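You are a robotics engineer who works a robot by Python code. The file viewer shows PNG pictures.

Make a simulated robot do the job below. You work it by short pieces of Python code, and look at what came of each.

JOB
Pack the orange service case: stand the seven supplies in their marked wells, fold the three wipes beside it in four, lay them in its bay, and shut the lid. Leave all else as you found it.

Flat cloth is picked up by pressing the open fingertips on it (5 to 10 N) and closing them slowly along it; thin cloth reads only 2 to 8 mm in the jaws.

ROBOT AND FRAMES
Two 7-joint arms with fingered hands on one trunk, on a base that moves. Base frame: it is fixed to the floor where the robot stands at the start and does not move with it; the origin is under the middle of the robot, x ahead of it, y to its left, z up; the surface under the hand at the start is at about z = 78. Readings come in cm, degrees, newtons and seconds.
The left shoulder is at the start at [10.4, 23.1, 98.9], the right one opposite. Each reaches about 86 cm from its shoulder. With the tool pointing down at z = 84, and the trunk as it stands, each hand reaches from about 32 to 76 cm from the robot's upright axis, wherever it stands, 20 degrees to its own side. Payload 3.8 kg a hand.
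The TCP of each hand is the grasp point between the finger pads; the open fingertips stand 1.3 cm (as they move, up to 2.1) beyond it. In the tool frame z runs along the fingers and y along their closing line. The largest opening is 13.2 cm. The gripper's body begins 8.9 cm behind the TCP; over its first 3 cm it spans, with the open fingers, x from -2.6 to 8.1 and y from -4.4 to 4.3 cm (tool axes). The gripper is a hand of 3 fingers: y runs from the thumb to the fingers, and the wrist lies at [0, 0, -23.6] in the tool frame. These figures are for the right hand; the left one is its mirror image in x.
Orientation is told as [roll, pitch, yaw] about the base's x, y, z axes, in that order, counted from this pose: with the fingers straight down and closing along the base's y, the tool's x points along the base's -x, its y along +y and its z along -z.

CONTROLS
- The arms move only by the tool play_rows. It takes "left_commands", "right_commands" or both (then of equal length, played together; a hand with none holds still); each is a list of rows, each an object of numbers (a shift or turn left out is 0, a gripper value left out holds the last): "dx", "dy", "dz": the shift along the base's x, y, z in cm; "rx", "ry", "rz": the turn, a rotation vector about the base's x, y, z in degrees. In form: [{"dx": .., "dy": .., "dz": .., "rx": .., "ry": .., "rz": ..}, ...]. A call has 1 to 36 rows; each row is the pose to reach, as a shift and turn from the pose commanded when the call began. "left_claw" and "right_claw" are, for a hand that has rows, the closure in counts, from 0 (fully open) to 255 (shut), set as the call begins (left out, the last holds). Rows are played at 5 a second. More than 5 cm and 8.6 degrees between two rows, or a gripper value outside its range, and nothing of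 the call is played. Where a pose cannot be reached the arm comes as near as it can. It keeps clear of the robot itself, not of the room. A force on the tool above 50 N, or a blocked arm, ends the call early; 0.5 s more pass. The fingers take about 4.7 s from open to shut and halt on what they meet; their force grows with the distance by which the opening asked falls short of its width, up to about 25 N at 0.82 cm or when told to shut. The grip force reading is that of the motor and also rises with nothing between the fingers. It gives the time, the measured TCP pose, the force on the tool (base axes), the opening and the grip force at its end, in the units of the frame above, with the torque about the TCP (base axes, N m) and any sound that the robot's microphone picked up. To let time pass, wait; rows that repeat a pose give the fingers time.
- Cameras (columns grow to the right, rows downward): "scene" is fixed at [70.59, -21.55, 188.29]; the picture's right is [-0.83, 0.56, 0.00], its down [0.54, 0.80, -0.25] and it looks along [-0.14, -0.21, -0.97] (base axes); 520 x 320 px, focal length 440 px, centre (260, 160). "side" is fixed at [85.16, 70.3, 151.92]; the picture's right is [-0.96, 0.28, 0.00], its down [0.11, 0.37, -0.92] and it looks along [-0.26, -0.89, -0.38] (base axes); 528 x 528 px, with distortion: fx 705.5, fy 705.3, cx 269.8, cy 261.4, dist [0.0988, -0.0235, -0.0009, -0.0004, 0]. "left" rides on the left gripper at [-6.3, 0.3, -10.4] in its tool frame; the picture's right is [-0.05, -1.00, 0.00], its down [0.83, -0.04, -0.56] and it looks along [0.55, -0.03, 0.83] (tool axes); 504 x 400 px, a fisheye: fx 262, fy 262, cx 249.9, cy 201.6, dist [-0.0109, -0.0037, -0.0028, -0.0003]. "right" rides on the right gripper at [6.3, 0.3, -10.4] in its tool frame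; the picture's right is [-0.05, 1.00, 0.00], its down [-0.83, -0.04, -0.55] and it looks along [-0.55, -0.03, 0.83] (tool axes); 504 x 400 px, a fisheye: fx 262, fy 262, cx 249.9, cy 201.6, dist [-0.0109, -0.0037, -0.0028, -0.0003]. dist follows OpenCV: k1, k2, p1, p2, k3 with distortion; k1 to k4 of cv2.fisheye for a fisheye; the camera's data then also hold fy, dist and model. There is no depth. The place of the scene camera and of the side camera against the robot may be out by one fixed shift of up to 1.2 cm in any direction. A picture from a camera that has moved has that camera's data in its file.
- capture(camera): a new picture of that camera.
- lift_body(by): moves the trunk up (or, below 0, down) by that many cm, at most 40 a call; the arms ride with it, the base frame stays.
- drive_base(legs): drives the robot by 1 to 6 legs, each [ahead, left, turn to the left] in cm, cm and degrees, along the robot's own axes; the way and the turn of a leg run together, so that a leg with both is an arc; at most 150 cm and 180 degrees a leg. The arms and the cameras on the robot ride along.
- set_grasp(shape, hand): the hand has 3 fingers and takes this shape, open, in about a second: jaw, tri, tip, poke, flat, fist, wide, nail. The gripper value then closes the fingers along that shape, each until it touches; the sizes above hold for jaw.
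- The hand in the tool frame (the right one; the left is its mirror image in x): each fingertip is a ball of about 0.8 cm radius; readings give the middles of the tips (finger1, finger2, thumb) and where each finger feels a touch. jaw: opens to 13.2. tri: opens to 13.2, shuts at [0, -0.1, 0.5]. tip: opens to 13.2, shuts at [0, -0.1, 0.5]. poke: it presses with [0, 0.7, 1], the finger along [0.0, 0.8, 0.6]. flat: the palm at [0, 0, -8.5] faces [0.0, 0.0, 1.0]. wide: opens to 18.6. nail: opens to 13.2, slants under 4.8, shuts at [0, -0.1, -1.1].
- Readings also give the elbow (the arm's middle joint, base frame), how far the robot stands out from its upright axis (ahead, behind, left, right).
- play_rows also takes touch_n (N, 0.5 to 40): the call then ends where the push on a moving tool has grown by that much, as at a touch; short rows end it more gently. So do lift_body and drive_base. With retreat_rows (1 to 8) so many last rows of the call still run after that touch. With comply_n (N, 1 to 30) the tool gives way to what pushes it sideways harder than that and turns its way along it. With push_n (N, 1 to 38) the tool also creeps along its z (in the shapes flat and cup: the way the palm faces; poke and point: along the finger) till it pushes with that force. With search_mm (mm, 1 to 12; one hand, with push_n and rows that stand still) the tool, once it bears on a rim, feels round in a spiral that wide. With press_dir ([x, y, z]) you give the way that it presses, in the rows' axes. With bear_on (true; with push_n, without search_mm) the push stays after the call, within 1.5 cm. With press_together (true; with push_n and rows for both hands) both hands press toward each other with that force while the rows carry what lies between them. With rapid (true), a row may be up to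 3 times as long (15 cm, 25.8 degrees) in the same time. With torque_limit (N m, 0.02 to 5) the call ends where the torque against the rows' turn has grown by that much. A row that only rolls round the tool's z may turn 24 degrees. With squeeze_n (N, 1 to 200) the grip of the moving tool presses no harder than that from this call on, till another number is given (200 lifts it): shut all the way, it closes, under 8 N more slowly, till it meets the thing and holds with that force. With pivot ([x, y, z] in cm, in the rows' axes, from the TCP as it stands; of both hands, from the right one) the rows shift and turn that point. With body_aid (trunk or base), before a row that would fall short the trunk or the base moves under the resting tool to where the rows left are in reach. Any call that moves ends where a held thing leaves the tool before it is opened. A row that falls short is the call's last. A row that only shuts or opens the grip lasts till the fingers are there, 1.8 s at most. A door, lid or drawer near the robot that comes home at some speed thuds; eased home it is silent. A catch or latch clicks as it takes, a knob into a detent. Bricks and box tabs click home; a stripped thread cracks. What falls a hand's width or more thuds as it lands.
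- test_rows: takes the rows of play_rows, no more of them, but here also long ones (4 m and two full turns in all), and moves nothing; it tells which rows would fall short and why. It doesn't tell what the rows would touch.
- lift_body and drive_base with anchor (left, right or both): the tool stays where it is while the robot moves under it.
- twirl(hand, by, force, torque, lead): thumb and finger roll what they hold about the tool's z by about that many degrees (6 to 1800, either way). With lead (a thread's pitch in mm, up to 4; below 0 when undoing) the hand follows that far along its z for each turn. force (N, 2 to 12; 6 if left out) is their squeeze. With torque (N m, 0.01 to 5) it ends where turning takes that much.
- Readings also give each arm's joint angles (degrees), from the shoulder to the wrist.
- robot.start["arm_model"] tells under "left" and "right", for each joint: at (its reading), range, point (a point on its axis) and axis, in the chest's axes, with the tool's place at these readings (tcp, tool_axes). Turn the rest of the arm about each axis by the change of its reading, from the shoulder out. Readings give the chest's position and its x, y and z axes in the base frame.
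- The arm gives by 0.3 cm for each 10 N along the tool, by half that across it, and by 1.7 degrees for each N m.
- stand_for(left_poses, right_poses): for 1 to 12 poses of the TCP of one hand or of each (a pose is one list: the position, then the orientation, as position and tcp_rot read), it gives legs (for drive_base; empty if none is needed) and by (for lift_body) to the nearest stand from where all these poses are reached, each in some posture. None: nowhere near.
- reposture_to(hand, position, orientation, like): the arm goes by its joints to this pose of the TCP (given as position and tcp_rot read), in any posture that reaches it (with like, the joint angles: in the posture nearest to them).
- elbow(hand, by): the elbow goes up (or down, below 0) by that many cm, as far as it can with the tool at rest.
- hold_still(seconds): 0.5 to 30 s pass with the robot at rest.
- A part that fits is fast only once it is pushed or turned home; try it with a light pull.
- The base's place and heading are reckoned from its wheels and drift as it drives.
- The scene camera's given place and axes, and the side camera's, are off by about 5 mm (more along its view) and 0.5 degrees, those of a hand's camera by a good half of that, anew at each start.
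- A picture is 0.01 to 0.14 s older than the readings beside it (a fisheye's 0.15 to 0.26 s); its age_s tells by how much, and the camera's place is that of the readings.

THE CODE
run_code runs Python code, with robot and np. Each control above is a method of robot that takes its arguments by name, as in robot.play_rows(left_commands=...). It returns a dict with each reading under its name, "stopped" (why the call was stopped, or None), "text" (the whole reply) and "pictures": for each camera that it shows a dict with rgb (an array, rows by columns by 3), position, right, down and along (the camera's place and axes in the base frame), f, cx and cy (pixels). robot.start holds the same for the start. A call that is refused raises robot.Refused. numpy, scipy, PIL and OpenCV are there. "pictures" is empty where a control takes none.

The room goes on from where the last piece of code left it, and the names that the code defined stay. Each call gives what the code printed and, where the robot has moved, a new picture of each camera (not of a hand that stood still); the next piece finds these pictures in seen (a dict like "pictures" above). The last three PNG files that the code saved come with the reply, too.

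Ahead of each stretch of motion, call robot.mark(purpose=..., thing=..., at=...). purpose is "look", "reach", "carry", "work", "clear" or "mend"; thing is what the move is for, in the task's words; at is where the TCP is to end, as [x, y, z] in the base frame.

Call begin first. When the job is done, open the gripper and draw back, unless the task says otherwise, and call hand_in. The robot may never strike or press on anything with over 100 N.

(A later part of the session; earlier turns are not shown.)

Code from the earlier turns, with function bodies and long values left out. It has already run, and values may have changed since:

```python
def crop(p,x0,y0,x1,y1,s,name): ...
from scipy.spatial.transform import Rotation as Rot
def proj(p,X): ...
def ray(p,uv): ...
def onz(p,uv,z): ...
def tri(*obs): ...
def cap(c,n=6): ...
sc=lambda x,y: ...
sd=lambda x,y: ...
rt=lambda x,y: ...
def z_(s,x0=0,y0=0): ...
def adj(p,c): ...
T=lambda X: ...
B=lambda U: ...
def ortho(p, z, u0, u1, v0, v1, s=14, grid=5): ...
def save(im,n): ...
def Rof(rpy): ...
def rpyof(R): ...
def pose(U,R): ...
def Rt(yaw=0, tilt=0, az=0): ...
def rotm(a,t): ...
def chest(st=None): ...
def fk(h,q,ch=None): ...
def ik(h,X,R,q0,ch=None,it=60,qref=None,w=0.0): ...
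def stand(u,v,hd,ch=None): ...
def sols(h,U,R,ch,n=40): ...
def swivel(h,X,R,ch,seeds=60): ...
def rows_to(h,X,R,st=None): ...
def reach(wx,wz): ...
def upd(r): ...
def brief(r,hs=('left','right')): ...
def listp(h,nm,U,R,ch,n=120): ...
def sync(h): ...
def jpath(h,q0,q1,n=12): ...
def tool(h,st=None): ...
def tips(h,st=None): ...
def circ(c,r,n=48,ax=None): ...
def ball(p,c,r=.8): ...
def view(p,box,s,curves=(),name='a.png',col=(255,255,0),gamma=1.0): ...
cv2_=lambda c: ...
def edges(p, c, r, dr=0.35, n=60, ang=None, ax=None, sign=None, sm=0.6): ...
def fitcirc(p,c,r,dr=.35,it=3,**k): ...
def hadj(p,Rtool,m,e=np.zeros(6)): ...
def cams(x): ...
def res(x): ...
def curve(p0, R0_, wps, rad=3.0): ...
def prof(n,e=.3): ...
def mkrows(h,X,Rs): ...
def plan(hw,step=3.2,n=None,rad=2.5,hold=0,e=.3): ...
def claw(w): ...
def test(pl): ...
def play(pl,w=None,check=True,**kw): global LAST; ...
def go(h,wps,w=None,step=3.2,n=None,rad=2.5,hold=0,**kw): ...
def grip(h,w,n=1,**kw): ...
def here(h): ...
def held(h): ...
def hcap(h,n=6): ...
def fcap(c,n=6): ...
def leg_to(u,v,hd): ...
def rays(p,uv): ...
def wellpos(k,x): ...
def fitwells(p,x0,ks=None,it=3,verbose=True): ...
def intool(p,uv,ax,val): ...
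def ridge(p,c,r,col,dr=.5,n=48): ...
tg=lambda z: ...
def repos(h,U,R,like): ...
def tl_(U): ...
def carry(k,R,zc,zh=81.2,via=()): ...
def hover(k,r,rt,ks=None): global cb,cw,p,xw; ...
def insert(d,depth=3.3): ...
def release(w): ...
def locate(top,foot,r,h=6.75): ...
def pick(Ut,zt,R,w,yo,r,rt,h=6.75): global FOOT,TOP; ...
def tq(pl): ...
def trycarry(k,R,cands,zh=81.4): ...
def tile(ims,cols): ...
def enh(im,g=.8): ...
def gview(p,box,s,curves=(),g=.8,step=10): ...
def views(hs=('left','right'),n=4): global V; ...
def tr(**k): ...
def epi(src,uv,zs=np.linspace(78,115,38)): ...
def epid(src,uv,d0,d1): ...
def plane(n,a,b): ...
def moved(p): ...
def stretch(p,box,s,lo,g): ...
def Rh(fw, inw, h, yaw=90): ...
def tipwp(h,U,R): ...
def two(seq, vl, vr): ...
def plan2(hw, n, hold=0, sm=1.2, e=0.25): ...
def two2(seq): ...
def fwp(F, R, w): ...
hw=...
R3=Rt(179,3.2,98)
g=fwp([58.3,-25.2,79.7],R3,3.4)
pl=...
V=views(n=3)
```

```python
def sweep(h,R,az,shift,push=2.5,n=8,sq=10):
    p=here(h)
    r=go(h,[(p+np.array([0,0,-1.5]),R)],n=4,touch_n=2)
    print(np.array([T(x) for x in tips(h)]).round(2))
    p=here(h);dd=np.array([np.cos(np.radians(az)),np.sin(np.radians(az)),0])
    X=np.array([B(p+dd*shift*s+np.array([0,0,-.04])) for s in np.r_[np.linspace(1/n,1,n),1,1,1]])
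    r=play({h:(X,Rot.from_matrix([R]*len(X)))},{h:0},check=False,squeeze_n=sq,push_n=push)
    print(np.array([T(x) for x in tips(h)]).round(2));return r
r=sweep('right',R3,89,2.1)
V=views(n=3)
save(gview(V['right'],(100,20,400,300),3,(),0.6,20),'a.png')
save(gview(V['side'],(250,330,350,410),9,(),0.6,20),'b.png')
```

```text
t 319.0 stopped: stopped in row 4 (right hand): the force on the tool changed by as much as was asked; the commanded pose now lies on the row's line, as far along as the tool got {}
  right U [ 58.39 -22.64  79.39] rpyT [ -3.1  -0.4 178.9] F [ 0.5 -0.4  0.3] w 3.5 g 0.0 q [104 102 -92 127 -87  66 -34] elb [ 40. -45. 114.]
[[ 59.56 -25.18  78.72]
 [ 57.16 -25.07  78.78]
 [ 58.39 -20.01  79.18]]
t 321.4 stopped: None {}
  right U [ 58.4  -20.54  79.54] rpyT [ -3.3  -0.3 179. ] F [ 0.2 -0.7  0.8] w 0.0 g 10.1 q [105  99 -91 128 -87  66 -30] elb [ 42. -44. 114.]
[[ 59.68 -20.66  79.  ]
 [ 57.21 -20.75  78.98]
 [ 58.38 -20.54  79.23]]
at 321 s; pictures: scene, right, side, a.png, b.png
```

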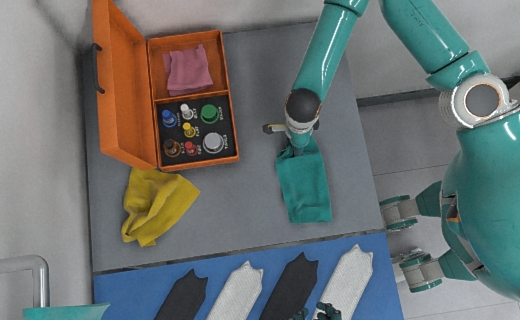

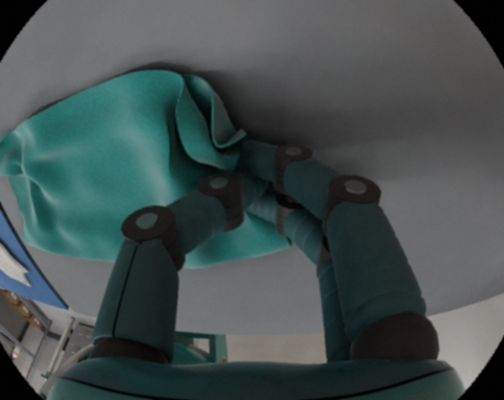

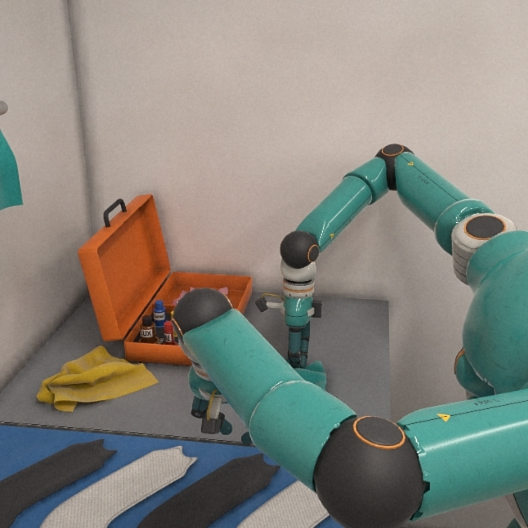

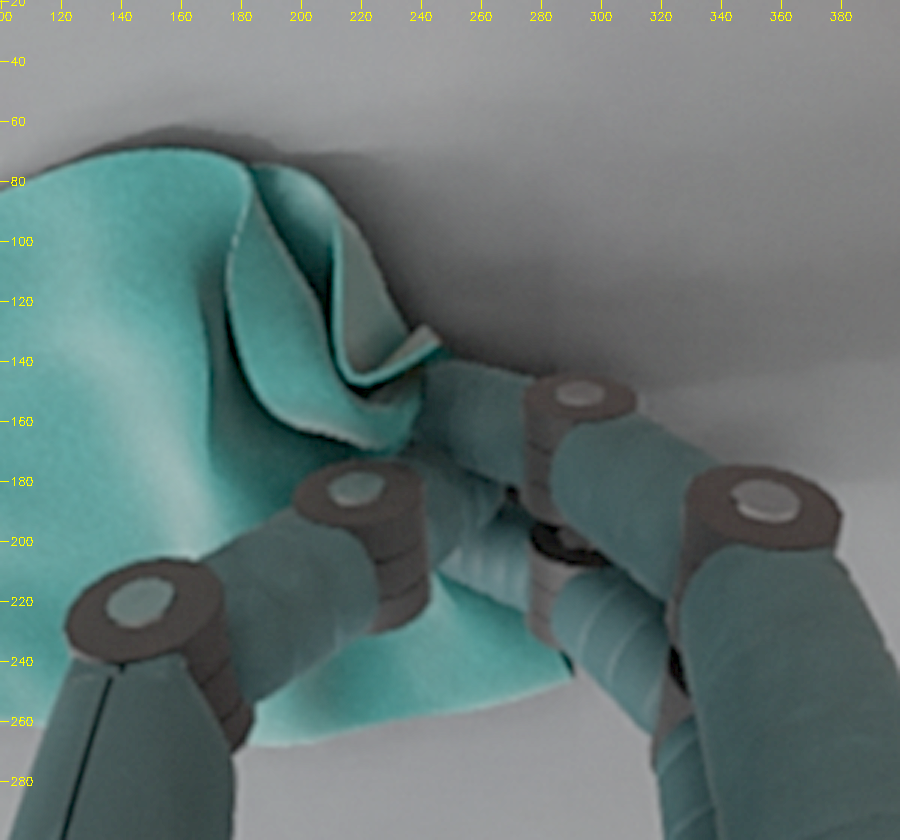

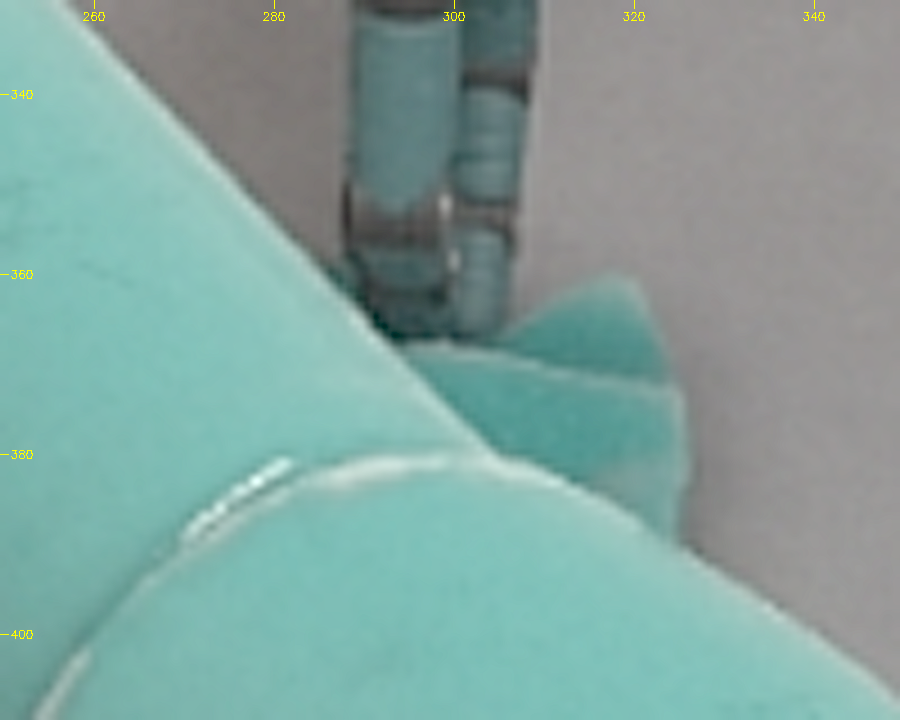

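```python
robot.mark(purpose='mend',thing='teal wipe (straighten the pushed end)',at=[float(x) for x in B([58.4,-23,81.3])])
r=go('right',[([58.4,-21.8,80.2],Rt(179,2,98)),([58.4,-23.2,81.3],Rt(179,1,98))],n=6,rad=1)
V=views(n=3)
save(gview(V['right'],(60,20,360,300),3,(),0.6,20),'a.png')
save(gview(V['side'],(250,330,350,410),9,(),0.6,20),'b.png')
save(ortho(V['scene'],78,42,75,-30,8,22,5),'c.png')
```

```text
t 322.9 stopped: None {}
  right U [ 58.31 -23.22  81.24] rpyT [ -1.   -0.3 178.9] F [ 0.4 -0.3 -0.4] w 0.0 g 10.1 q [106 103 -90 128 -86  70 -34] elb [ 40. -45. 114.]
at 323 s; pictures: scene, right, side, a.png, b.png, c.png
```

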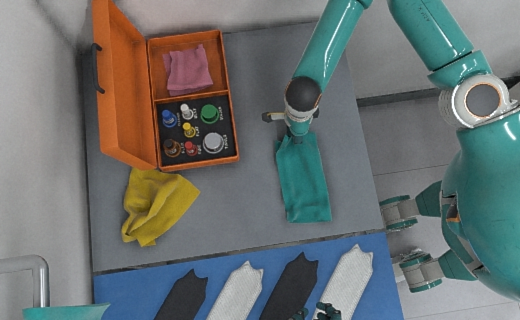

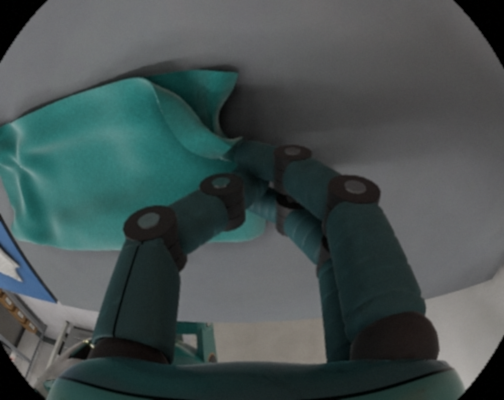

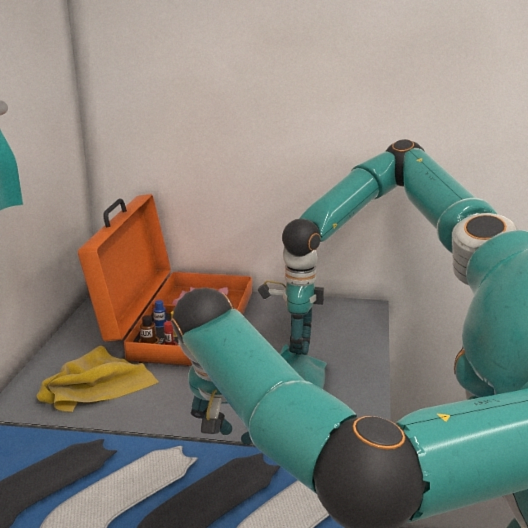

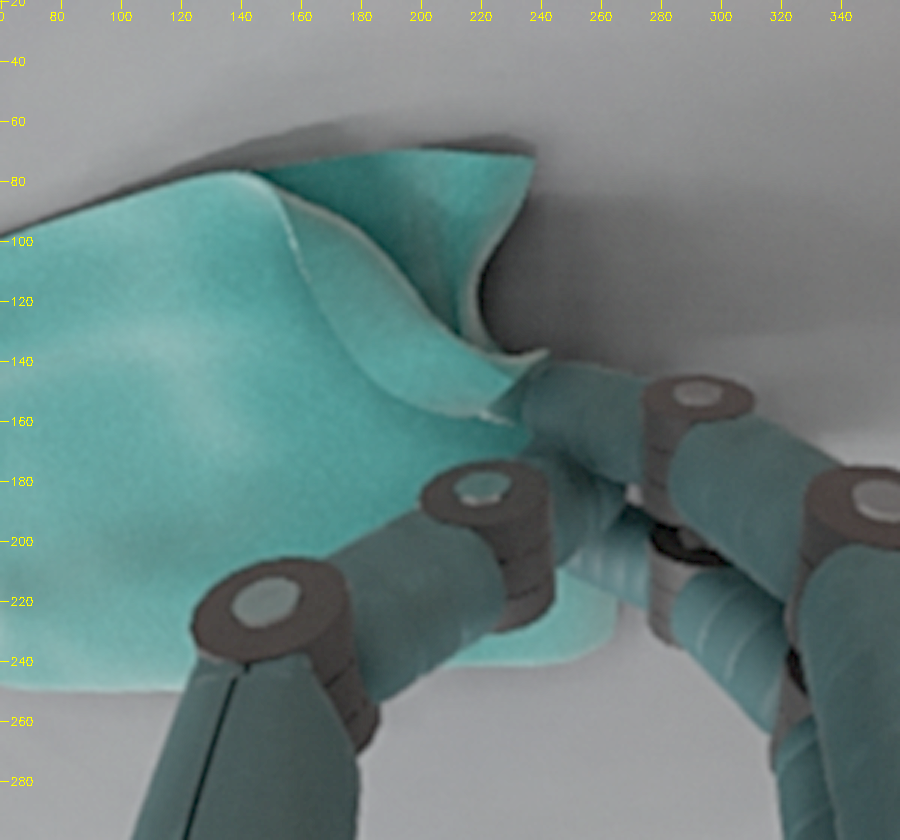

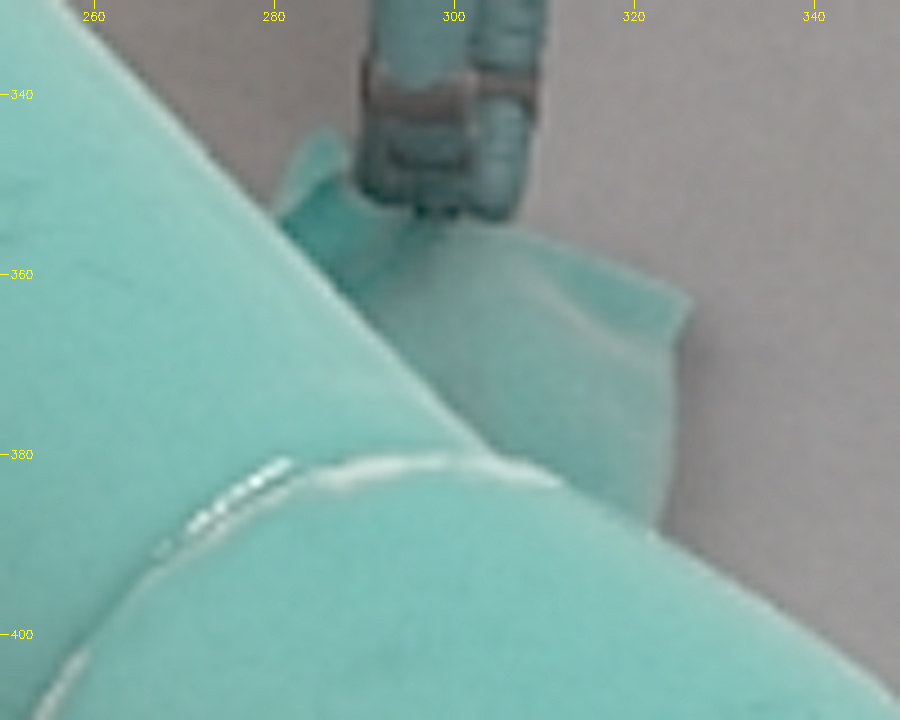

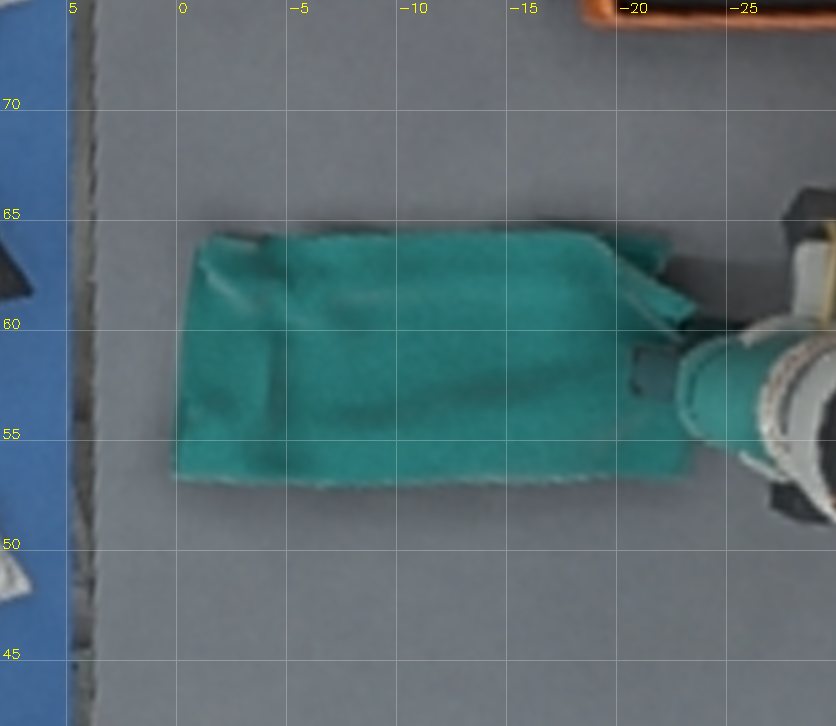

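```python
robot.mark(purpose='work',thing='teal wipe (second fold)',at=[float(x) for x in B([58.5,-3,81])])
r=go('right',[([58.3,-21.6,85],Rt(179,2,-90)),([58.4,-17.2,88.6],Rt(179,9,-90)),([58.4,-11,89.3],Rt(179,16,-90))],n=14,rad=2)
V=views(n=3)
save(gview(V['right'],(40,20,400,300),2.6,(),0.6,20),'a.png')
save(gview(V['left'],(170,170,330,330),5,(),0.6,20),'c.png')
```

```text
t 326.1 stopped: None {}
  right U [ 58.4  -10.98  89.2 ] rpyT [ 15.7   0.1 179.1] F [ 0.2 -0.5 -0.3] w 0.0 g 9.9 q [122  73 -84 125 -80  98  -4] elb [ 53. -34. 116.]
at 326 s; pictures: scene, right, side, a.png, c.png
```

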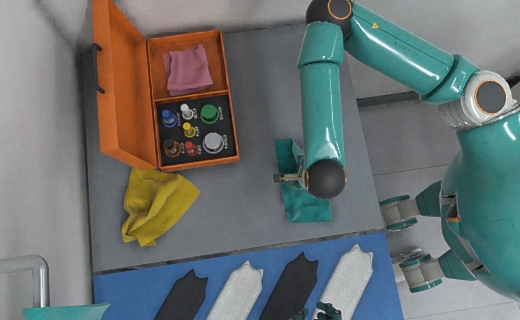

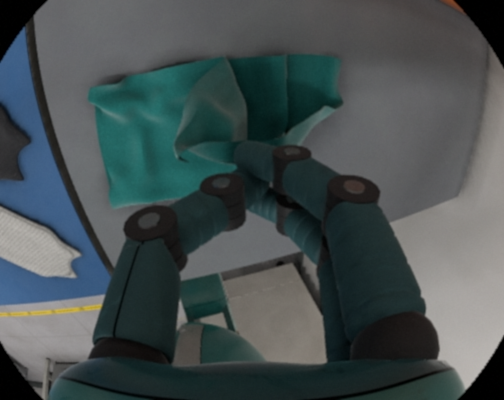

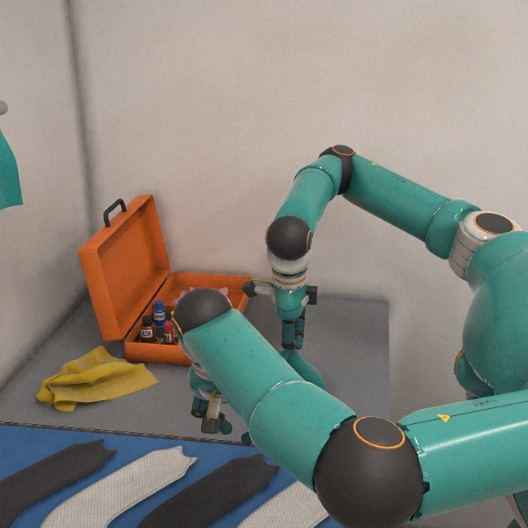

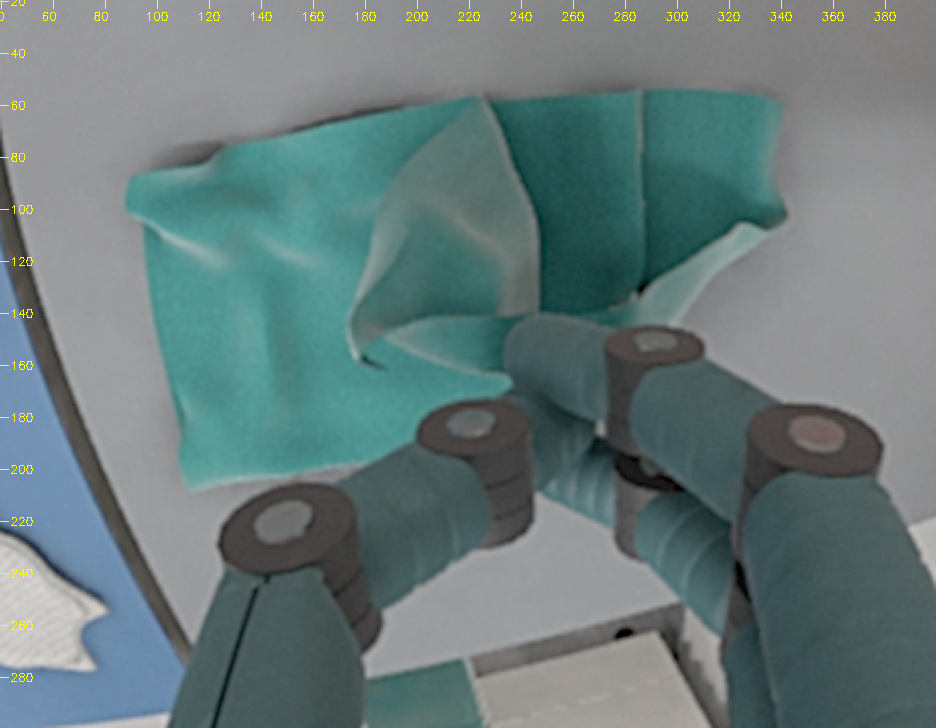

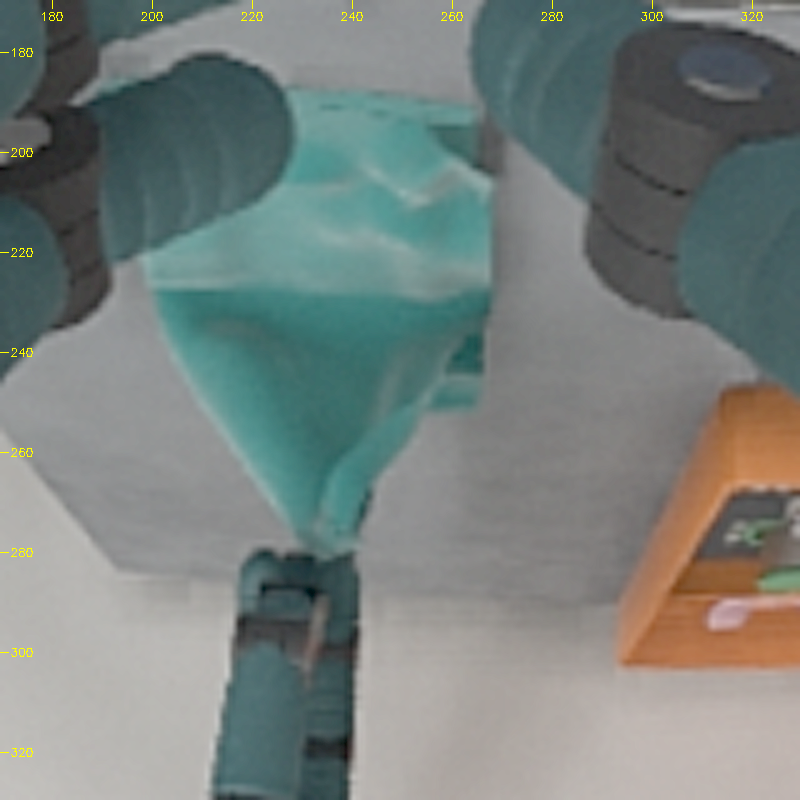

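```python
robot.mark(purpose='mend',thing='teal wipe (lay the top layer back)',at=[float(x) for x in B([58.3,-23.6,80.3])])
r=go('right',[([58.3,-17.6,88.2],Rt(179,8,-90)),([58.3,-22,84.6],Rt(179,0,-90)),([58.3,-23.7,80.4],Rt(179,3,90))],n=14,rad=2)
V=views(n=3)
save(gview(V['right'],(40,20,400,300),2.6,(),0.6,20),'a.png')
save(gview(V['side'],(250,330,350,410),9,(),0.6,20),'b.png')
save(ortho(V['scene'],78,42,75,-30,8,22,5),'c.png')
```

```text
t 329.5 stopped: None {}
  right U [ 58.28 -23.76  80.33] rpyT [ -3.1  -0.  178.8] F [ 0.1 -0.  -0.3] w 0.13 g 4.7 q [101 105 -87 127 -85  67 -37] elb [ 39. -46. 114.]
at 329 s; pictures: scene, right, side, a.png, b.png, c.png
```

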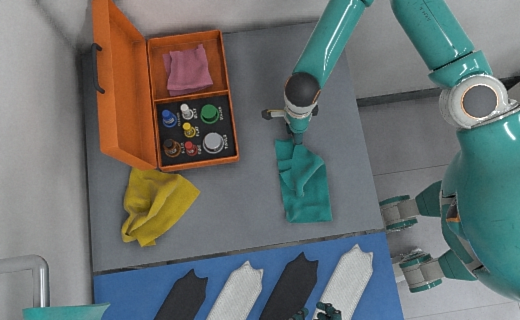

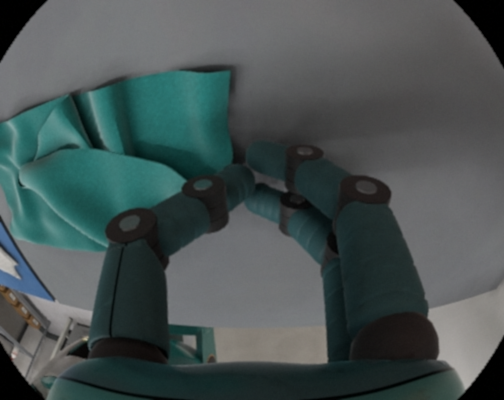

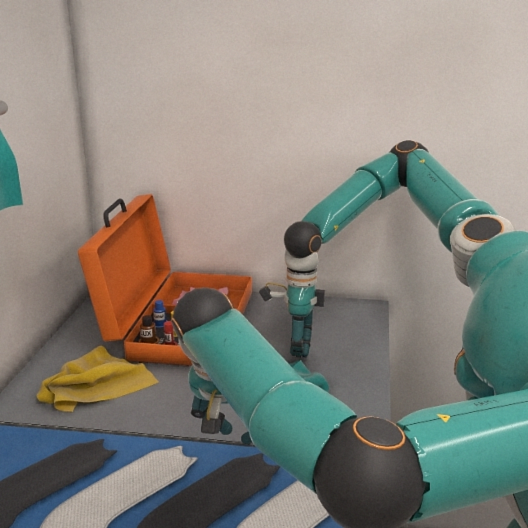

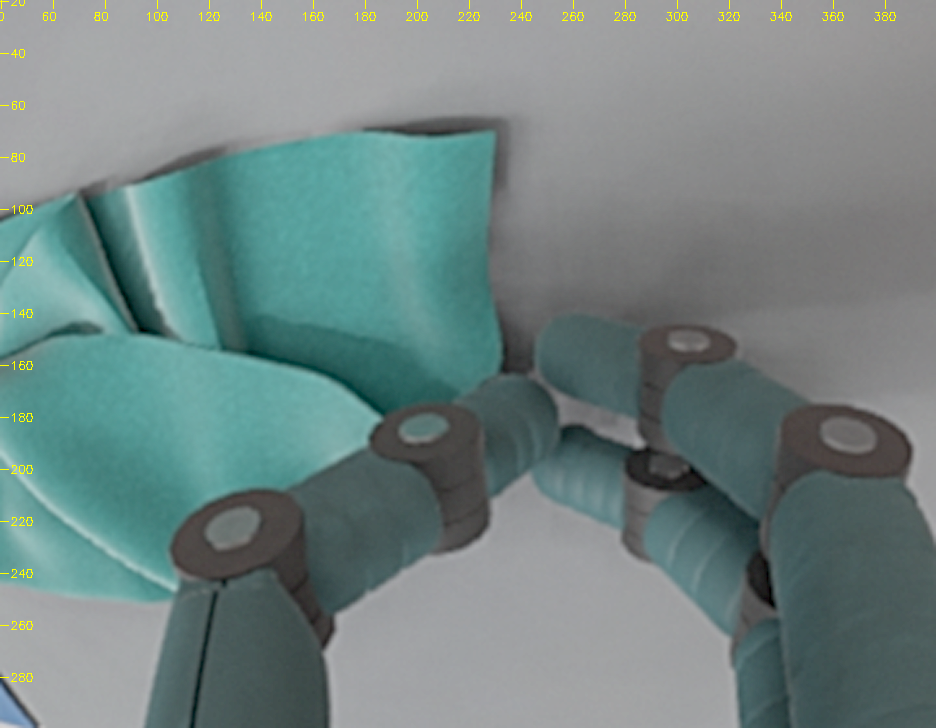

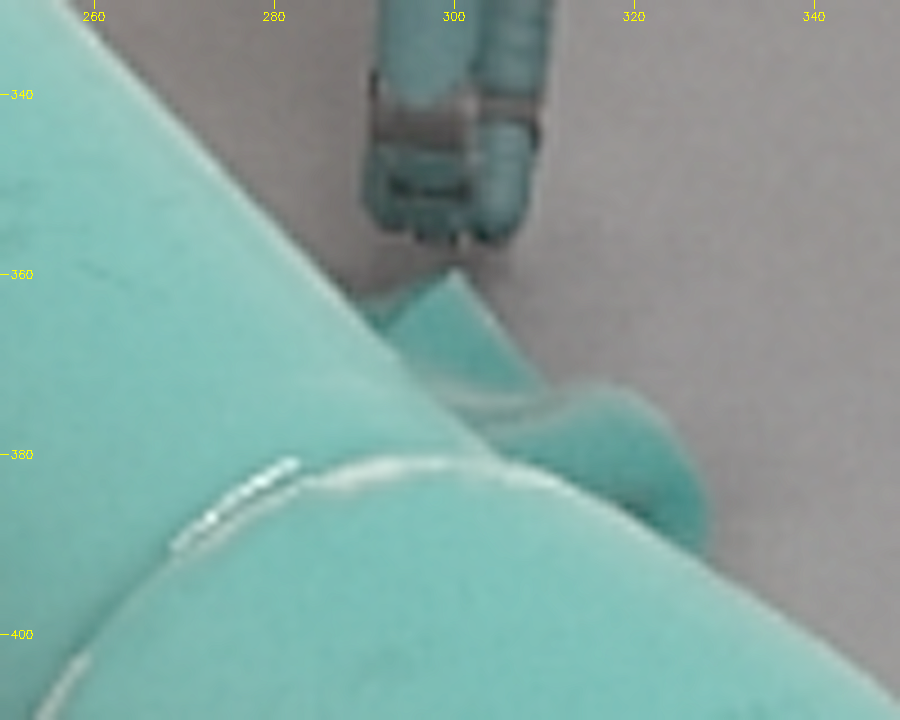

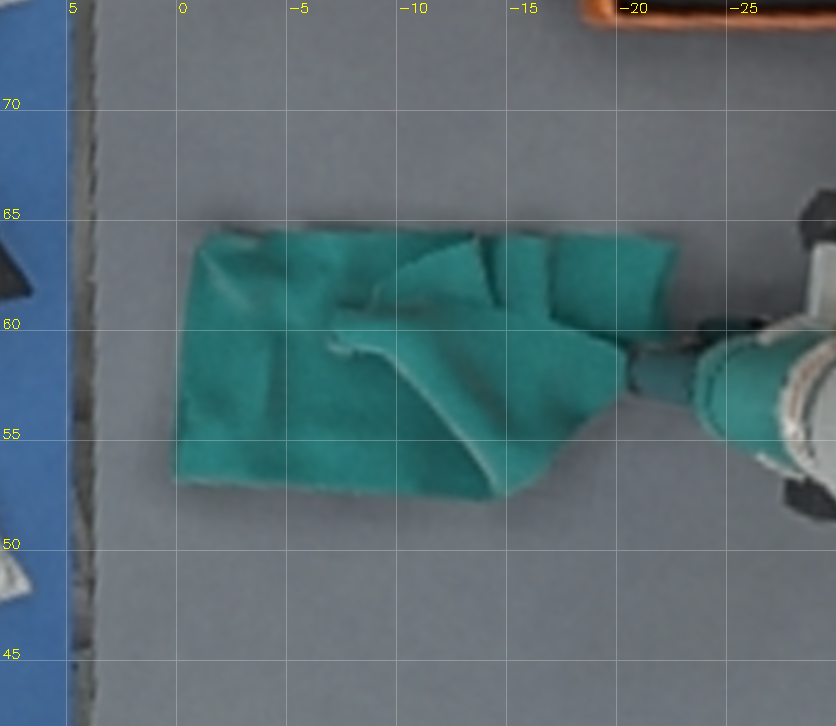

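```python
robot.mark(purpose='mend',thing='teal wipe (fallen corner)',at=[float(x) for x in B([58.5,-11,85])])
r=go('right',[([58.3,-22.5,84],Rt(179)),([58.5,-13,85.5],Rt(179))],w=4.0,squeeze_n=200,step=2.8)
V=views(n=4)
save(gview(V['right'],(80,30,400,270),3,(),0.55,20),'a.png')
save(gview(V['left'],(190,180,290,280),9,(),0.55,20),'b.png')
save(ortho(V['right'],78.6,48,68,-26,2,34,2),'c.png')
```

```text
t 331.3 stopped: None {}
  right U [ 58.46 -13.01  85.45] rpyT [  0.1   0.  178.8] F [ 0.  -0.5 -0.3] w 4.07 g 0.0 q [114  88 -84 129 -82  79 -15] elb [ 47. -40. 114.]
at 331 s; pictures: scene, right, side, a.png, b.png, c.png
```

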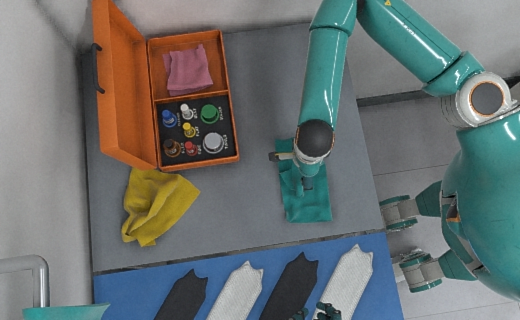

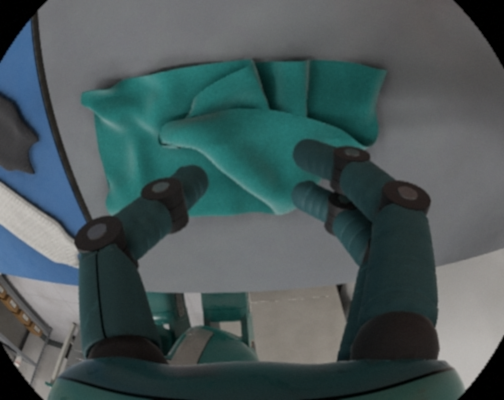

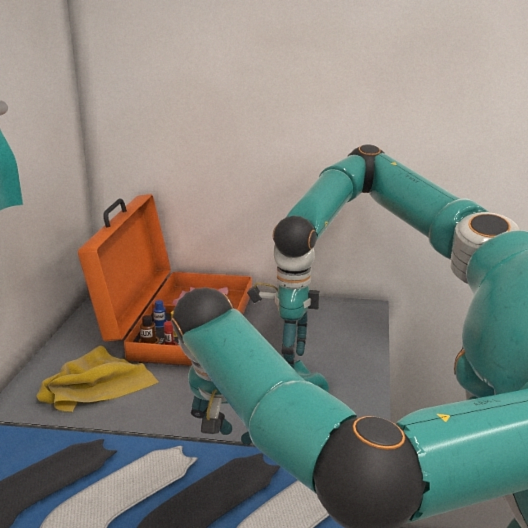

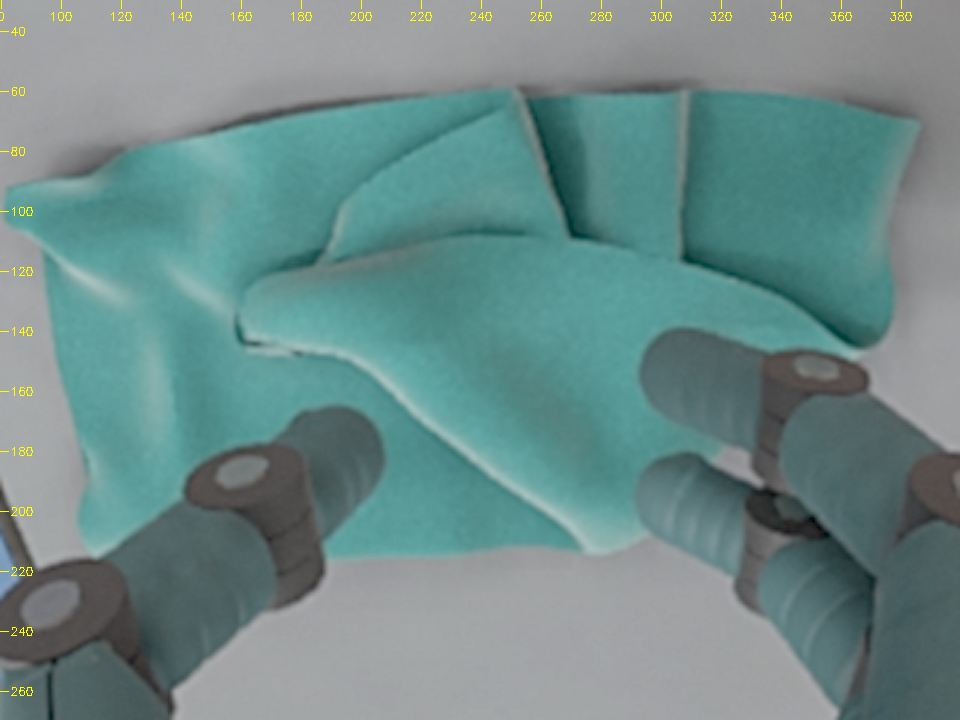

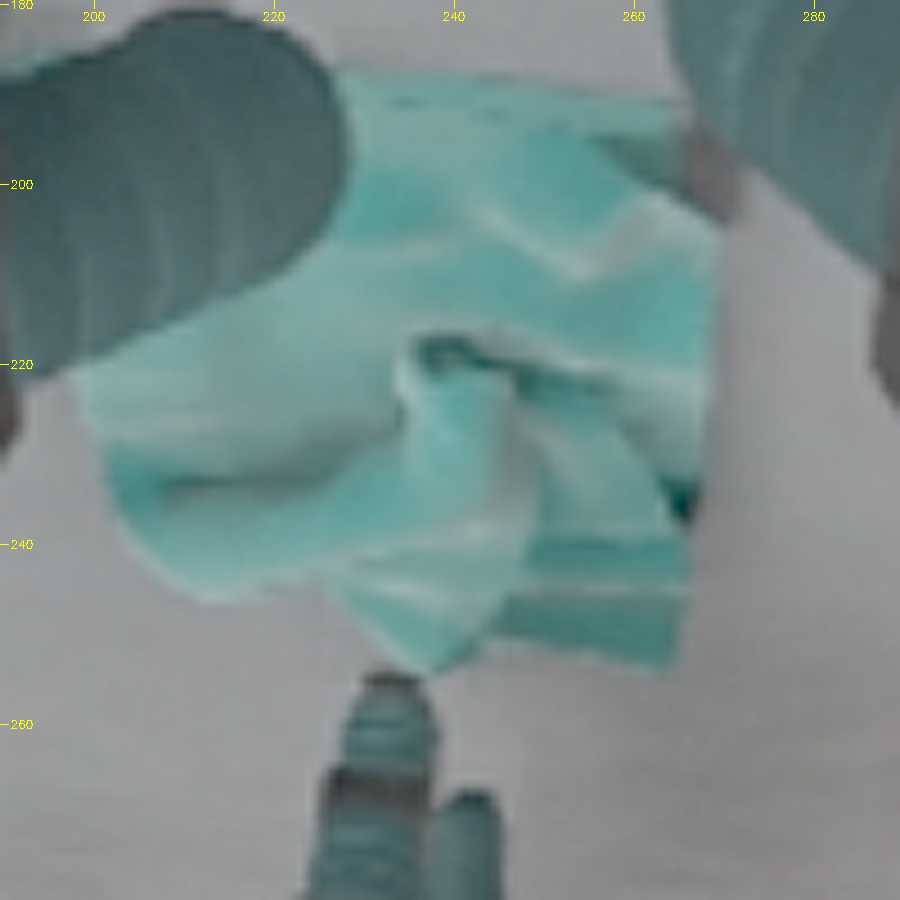

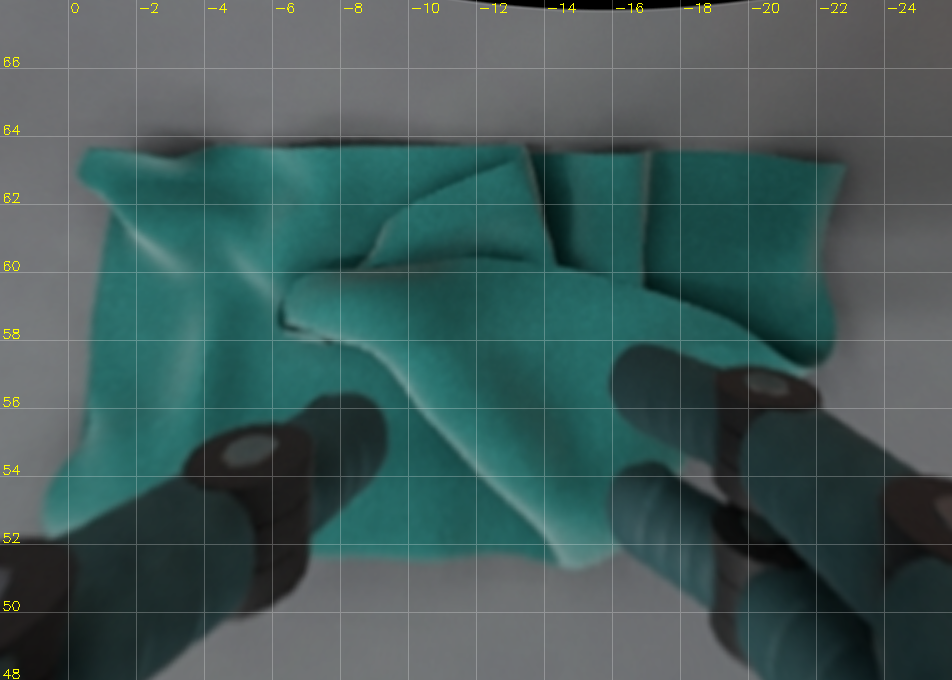

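```python
print(tr(right=(161,128),left=(244,222)),tr(right=(160,141),left=(235,221)),tr(right=(166,147),left=(236,217)))
print('edge',tr(right=(235,107),left=(249,236)))
print('Lcorner',tr(right=(82,97),left=(269,204)))
save(gview(V['right'],(140,95,230,165),11,(),0.5,10),'a.png')
save(gview(V['right'],(70,65,160,145),11,(),0.5,10),'b.png')
save(gview(V['scene'],(265,130,345,230),9,(),0.5,10),'c.png')
```

```text
(array([60.2 , -7.04, 79.65]), [0.28, 0.28]) (array([59.04, -6.74, 79.64]), [0.06, 0.06]) (array([58.73, -6.87, 79.  ]), [0.46, 0.46])
edge (array([ 60.86, -12.14,  79.5 ]), [0.14, 0.14])
Lcorner (array([63.81, -1.4 , 79.77]), [0.45, 0.45])
at 331 s; pictures: a.png, b.png, c.png
```

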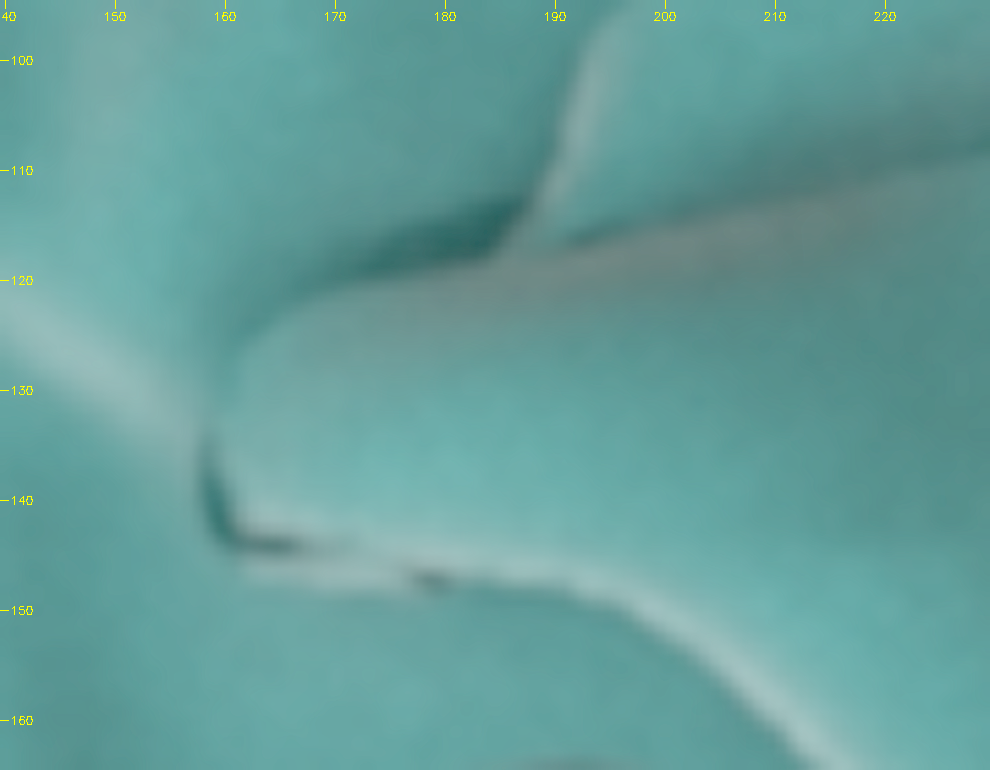

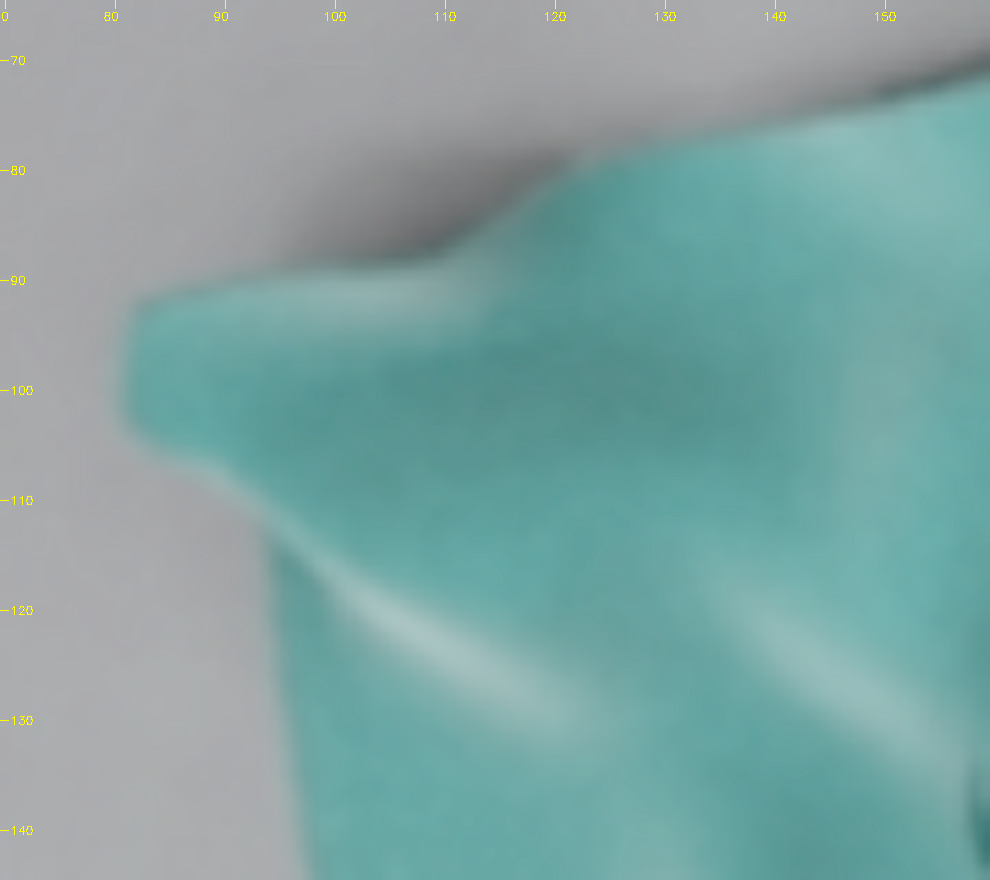

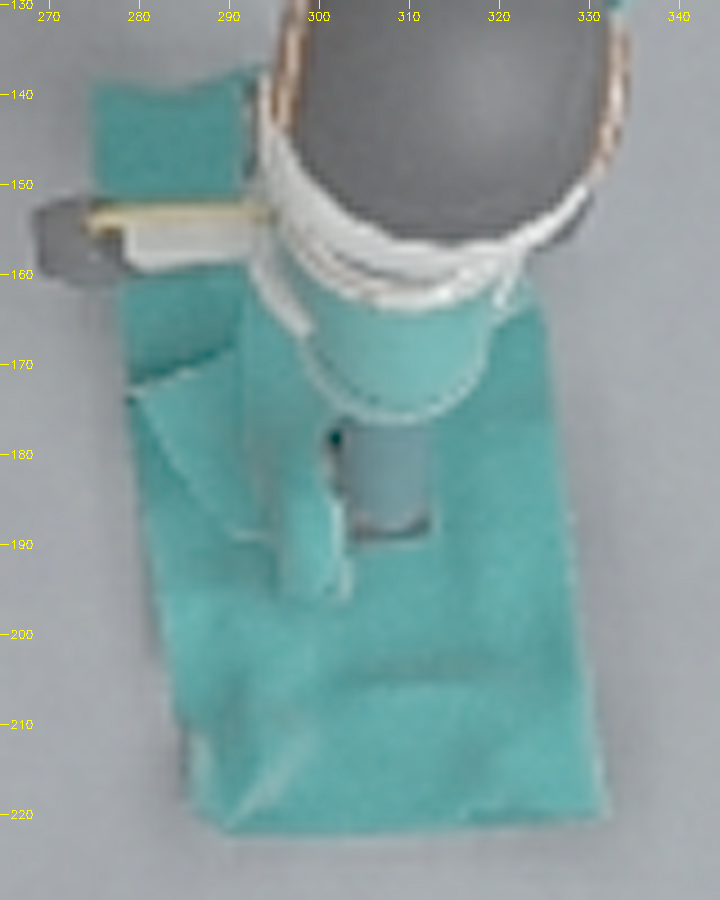

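```python
Rn=Rt(90,1.5,180)
robot.mark(purpose='mend',thing='teal wipe (fallen corner)',at=[float(x) for x in B([59.8,-8,79.7])])
r=go('right',[([59.3,-10,84.8],Rt(130)),([59.8,-8.0,82.5],Rt(92)),([59.8,-8.0,79.75],Rn)],w=3.3,n=17,rad=1.2,hold=1)
V=views(n=2);i1=gview(V['right'],(130,80,370,280),2.2,(),0.55,20)
print(np.array([T(x) for x in tips('right')]).round(2))
r=grip('right',0,n=3,squeeze_n=10)
V=views(n=3)
save(tile([i1,gview(V['right'],(130,80,370,280),2.2,(),0.55,20)],2),'a.png')
save(gview(V['left'],(190,180,290,280),9,(),0.55,20),'b.png')
print(np.array([T(x) for x in tips('right')]).round(2))
```

```text
t 335.1 stopped: None {}
  right U [59.77 -8.02 79.61] rpyT [ 1.5 -0.2 90.2] F [ 0.2 -0.1 -0.2] w 3.29 g 0.0 q [111  75 -89 123 -88  74  79] elb [ 52. -36. 111.]
[[57.35 -9.4  79.13]
 [57.23 -6.81 79.12]
 [62.3  -8.14 79.13]]
t 337.5 stopped: None {}
  right U [59.77 -8.01 79.65] rpyT [ 1.4 -0.2 90.2] F [ 0.3 -0.3  0.1] w 0.0 g 10.0 q [111  75 -89 123 -88  74  79] elb [ 52. -36. 111.]
[[59.02 -9.2  79.03]
 [59.17 -6.75 79.06]
 [60.4  -7.94 79.12]]
at 338 s; pictures: scene, right, side, a.png, b.png
```

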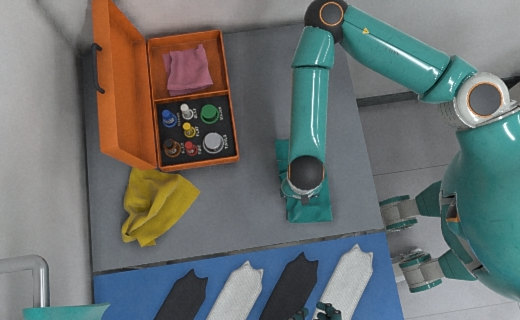

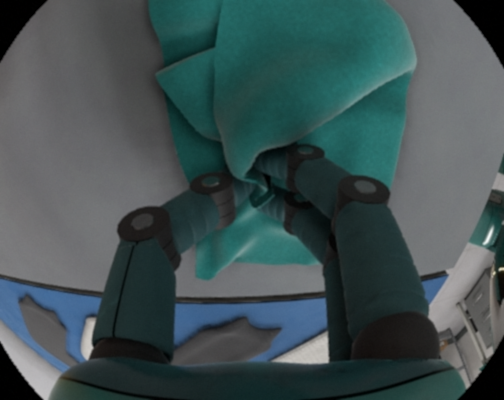

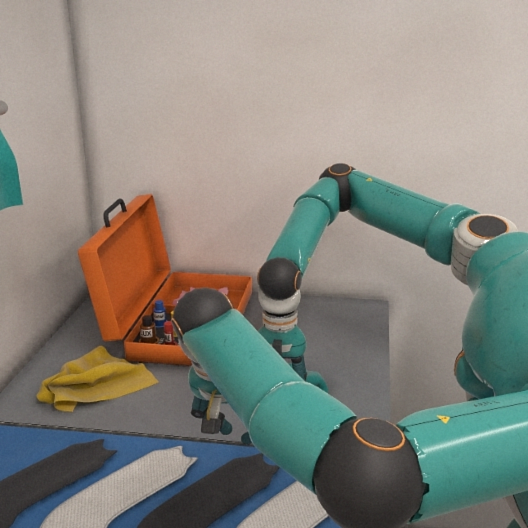

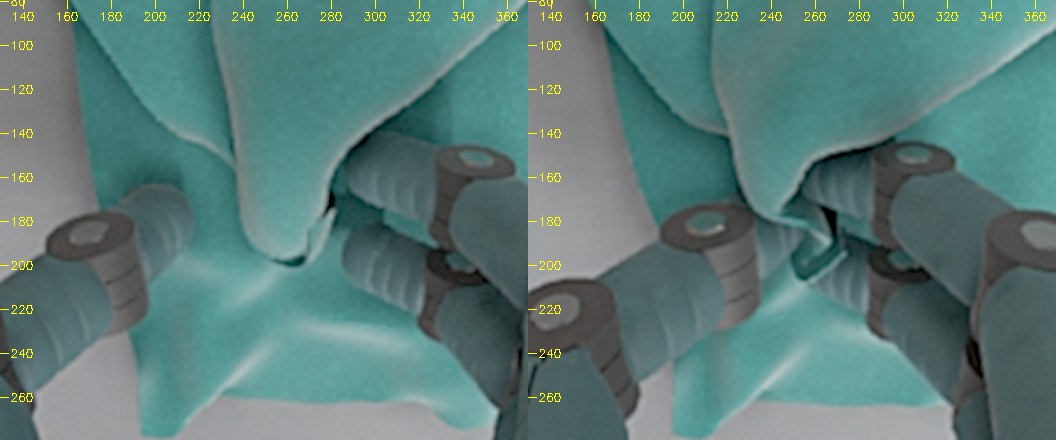

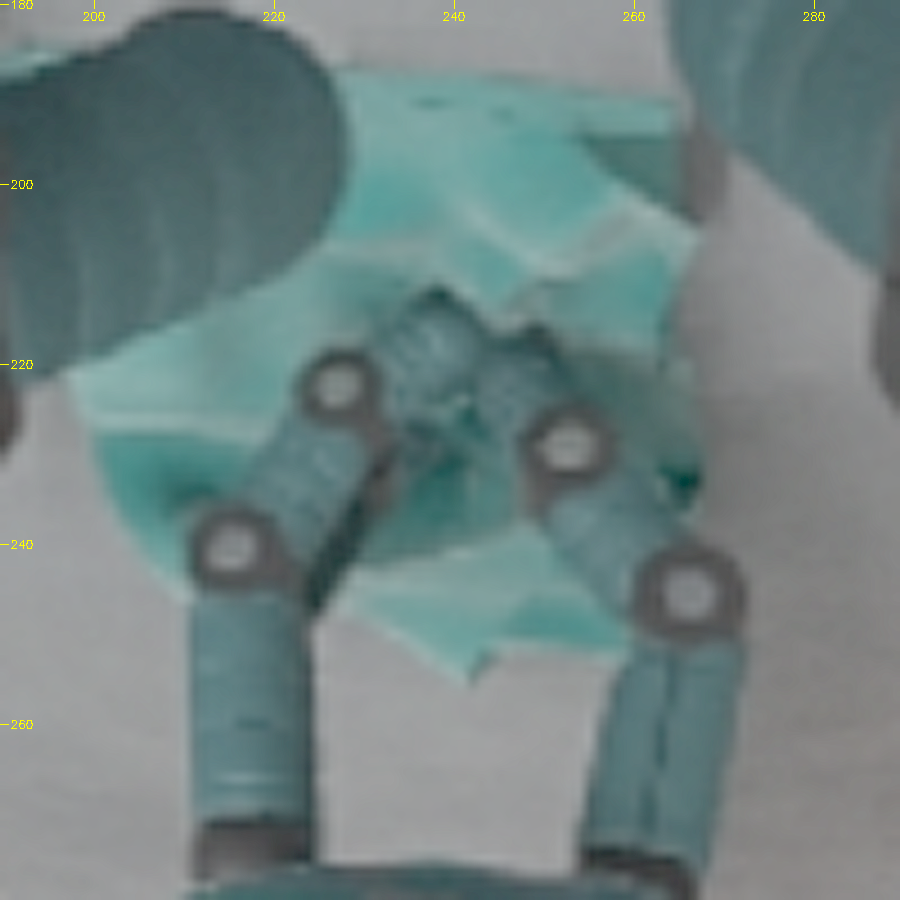

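```python
pl=plan({'right':[([59.4,-9.5,83],Rt(90,3,90)),([57.5,-15,85.8],Rt(90,14,90))],'left':[([62.5,10,88.5],Rt(88,12,-95))]},n=10,rad=1.5)
r=play(pl,{'left':3.6})
V=views(n=3)
save(gview(V['right'],(100,0,420,330),2.8,(),0.55,20),'a.png')
save(gview(V['left'],(160,130,330,330),4.5,(),0.55,20),'b.png')
save(ortho(V['scene'],78,42,75,-30,8,22,5),'c.png')
```

```text
t 340.0 stopped: None {}
  right U [ 57.53 -15.02  85.7 ] rpyT [ -0.2 -14.2  90.1] F [ 0.  -0.5 -0.2] w 0.0 g 9.7 q [110 102 -85 131 -75  64  58] elb [ 41. -45. 115.]
  left U [62.68  9.96 88.39] rpyT [ 0.9 12.  88.4] F [-0.2  0.6  0.3] w 3.61 g 0.1 q [120  46 -79  98 -76  76  68] elb [ 50.  42. 113.]
at 340 s; pictures: scene, right, left, side, a.png, b.png, c.png
```

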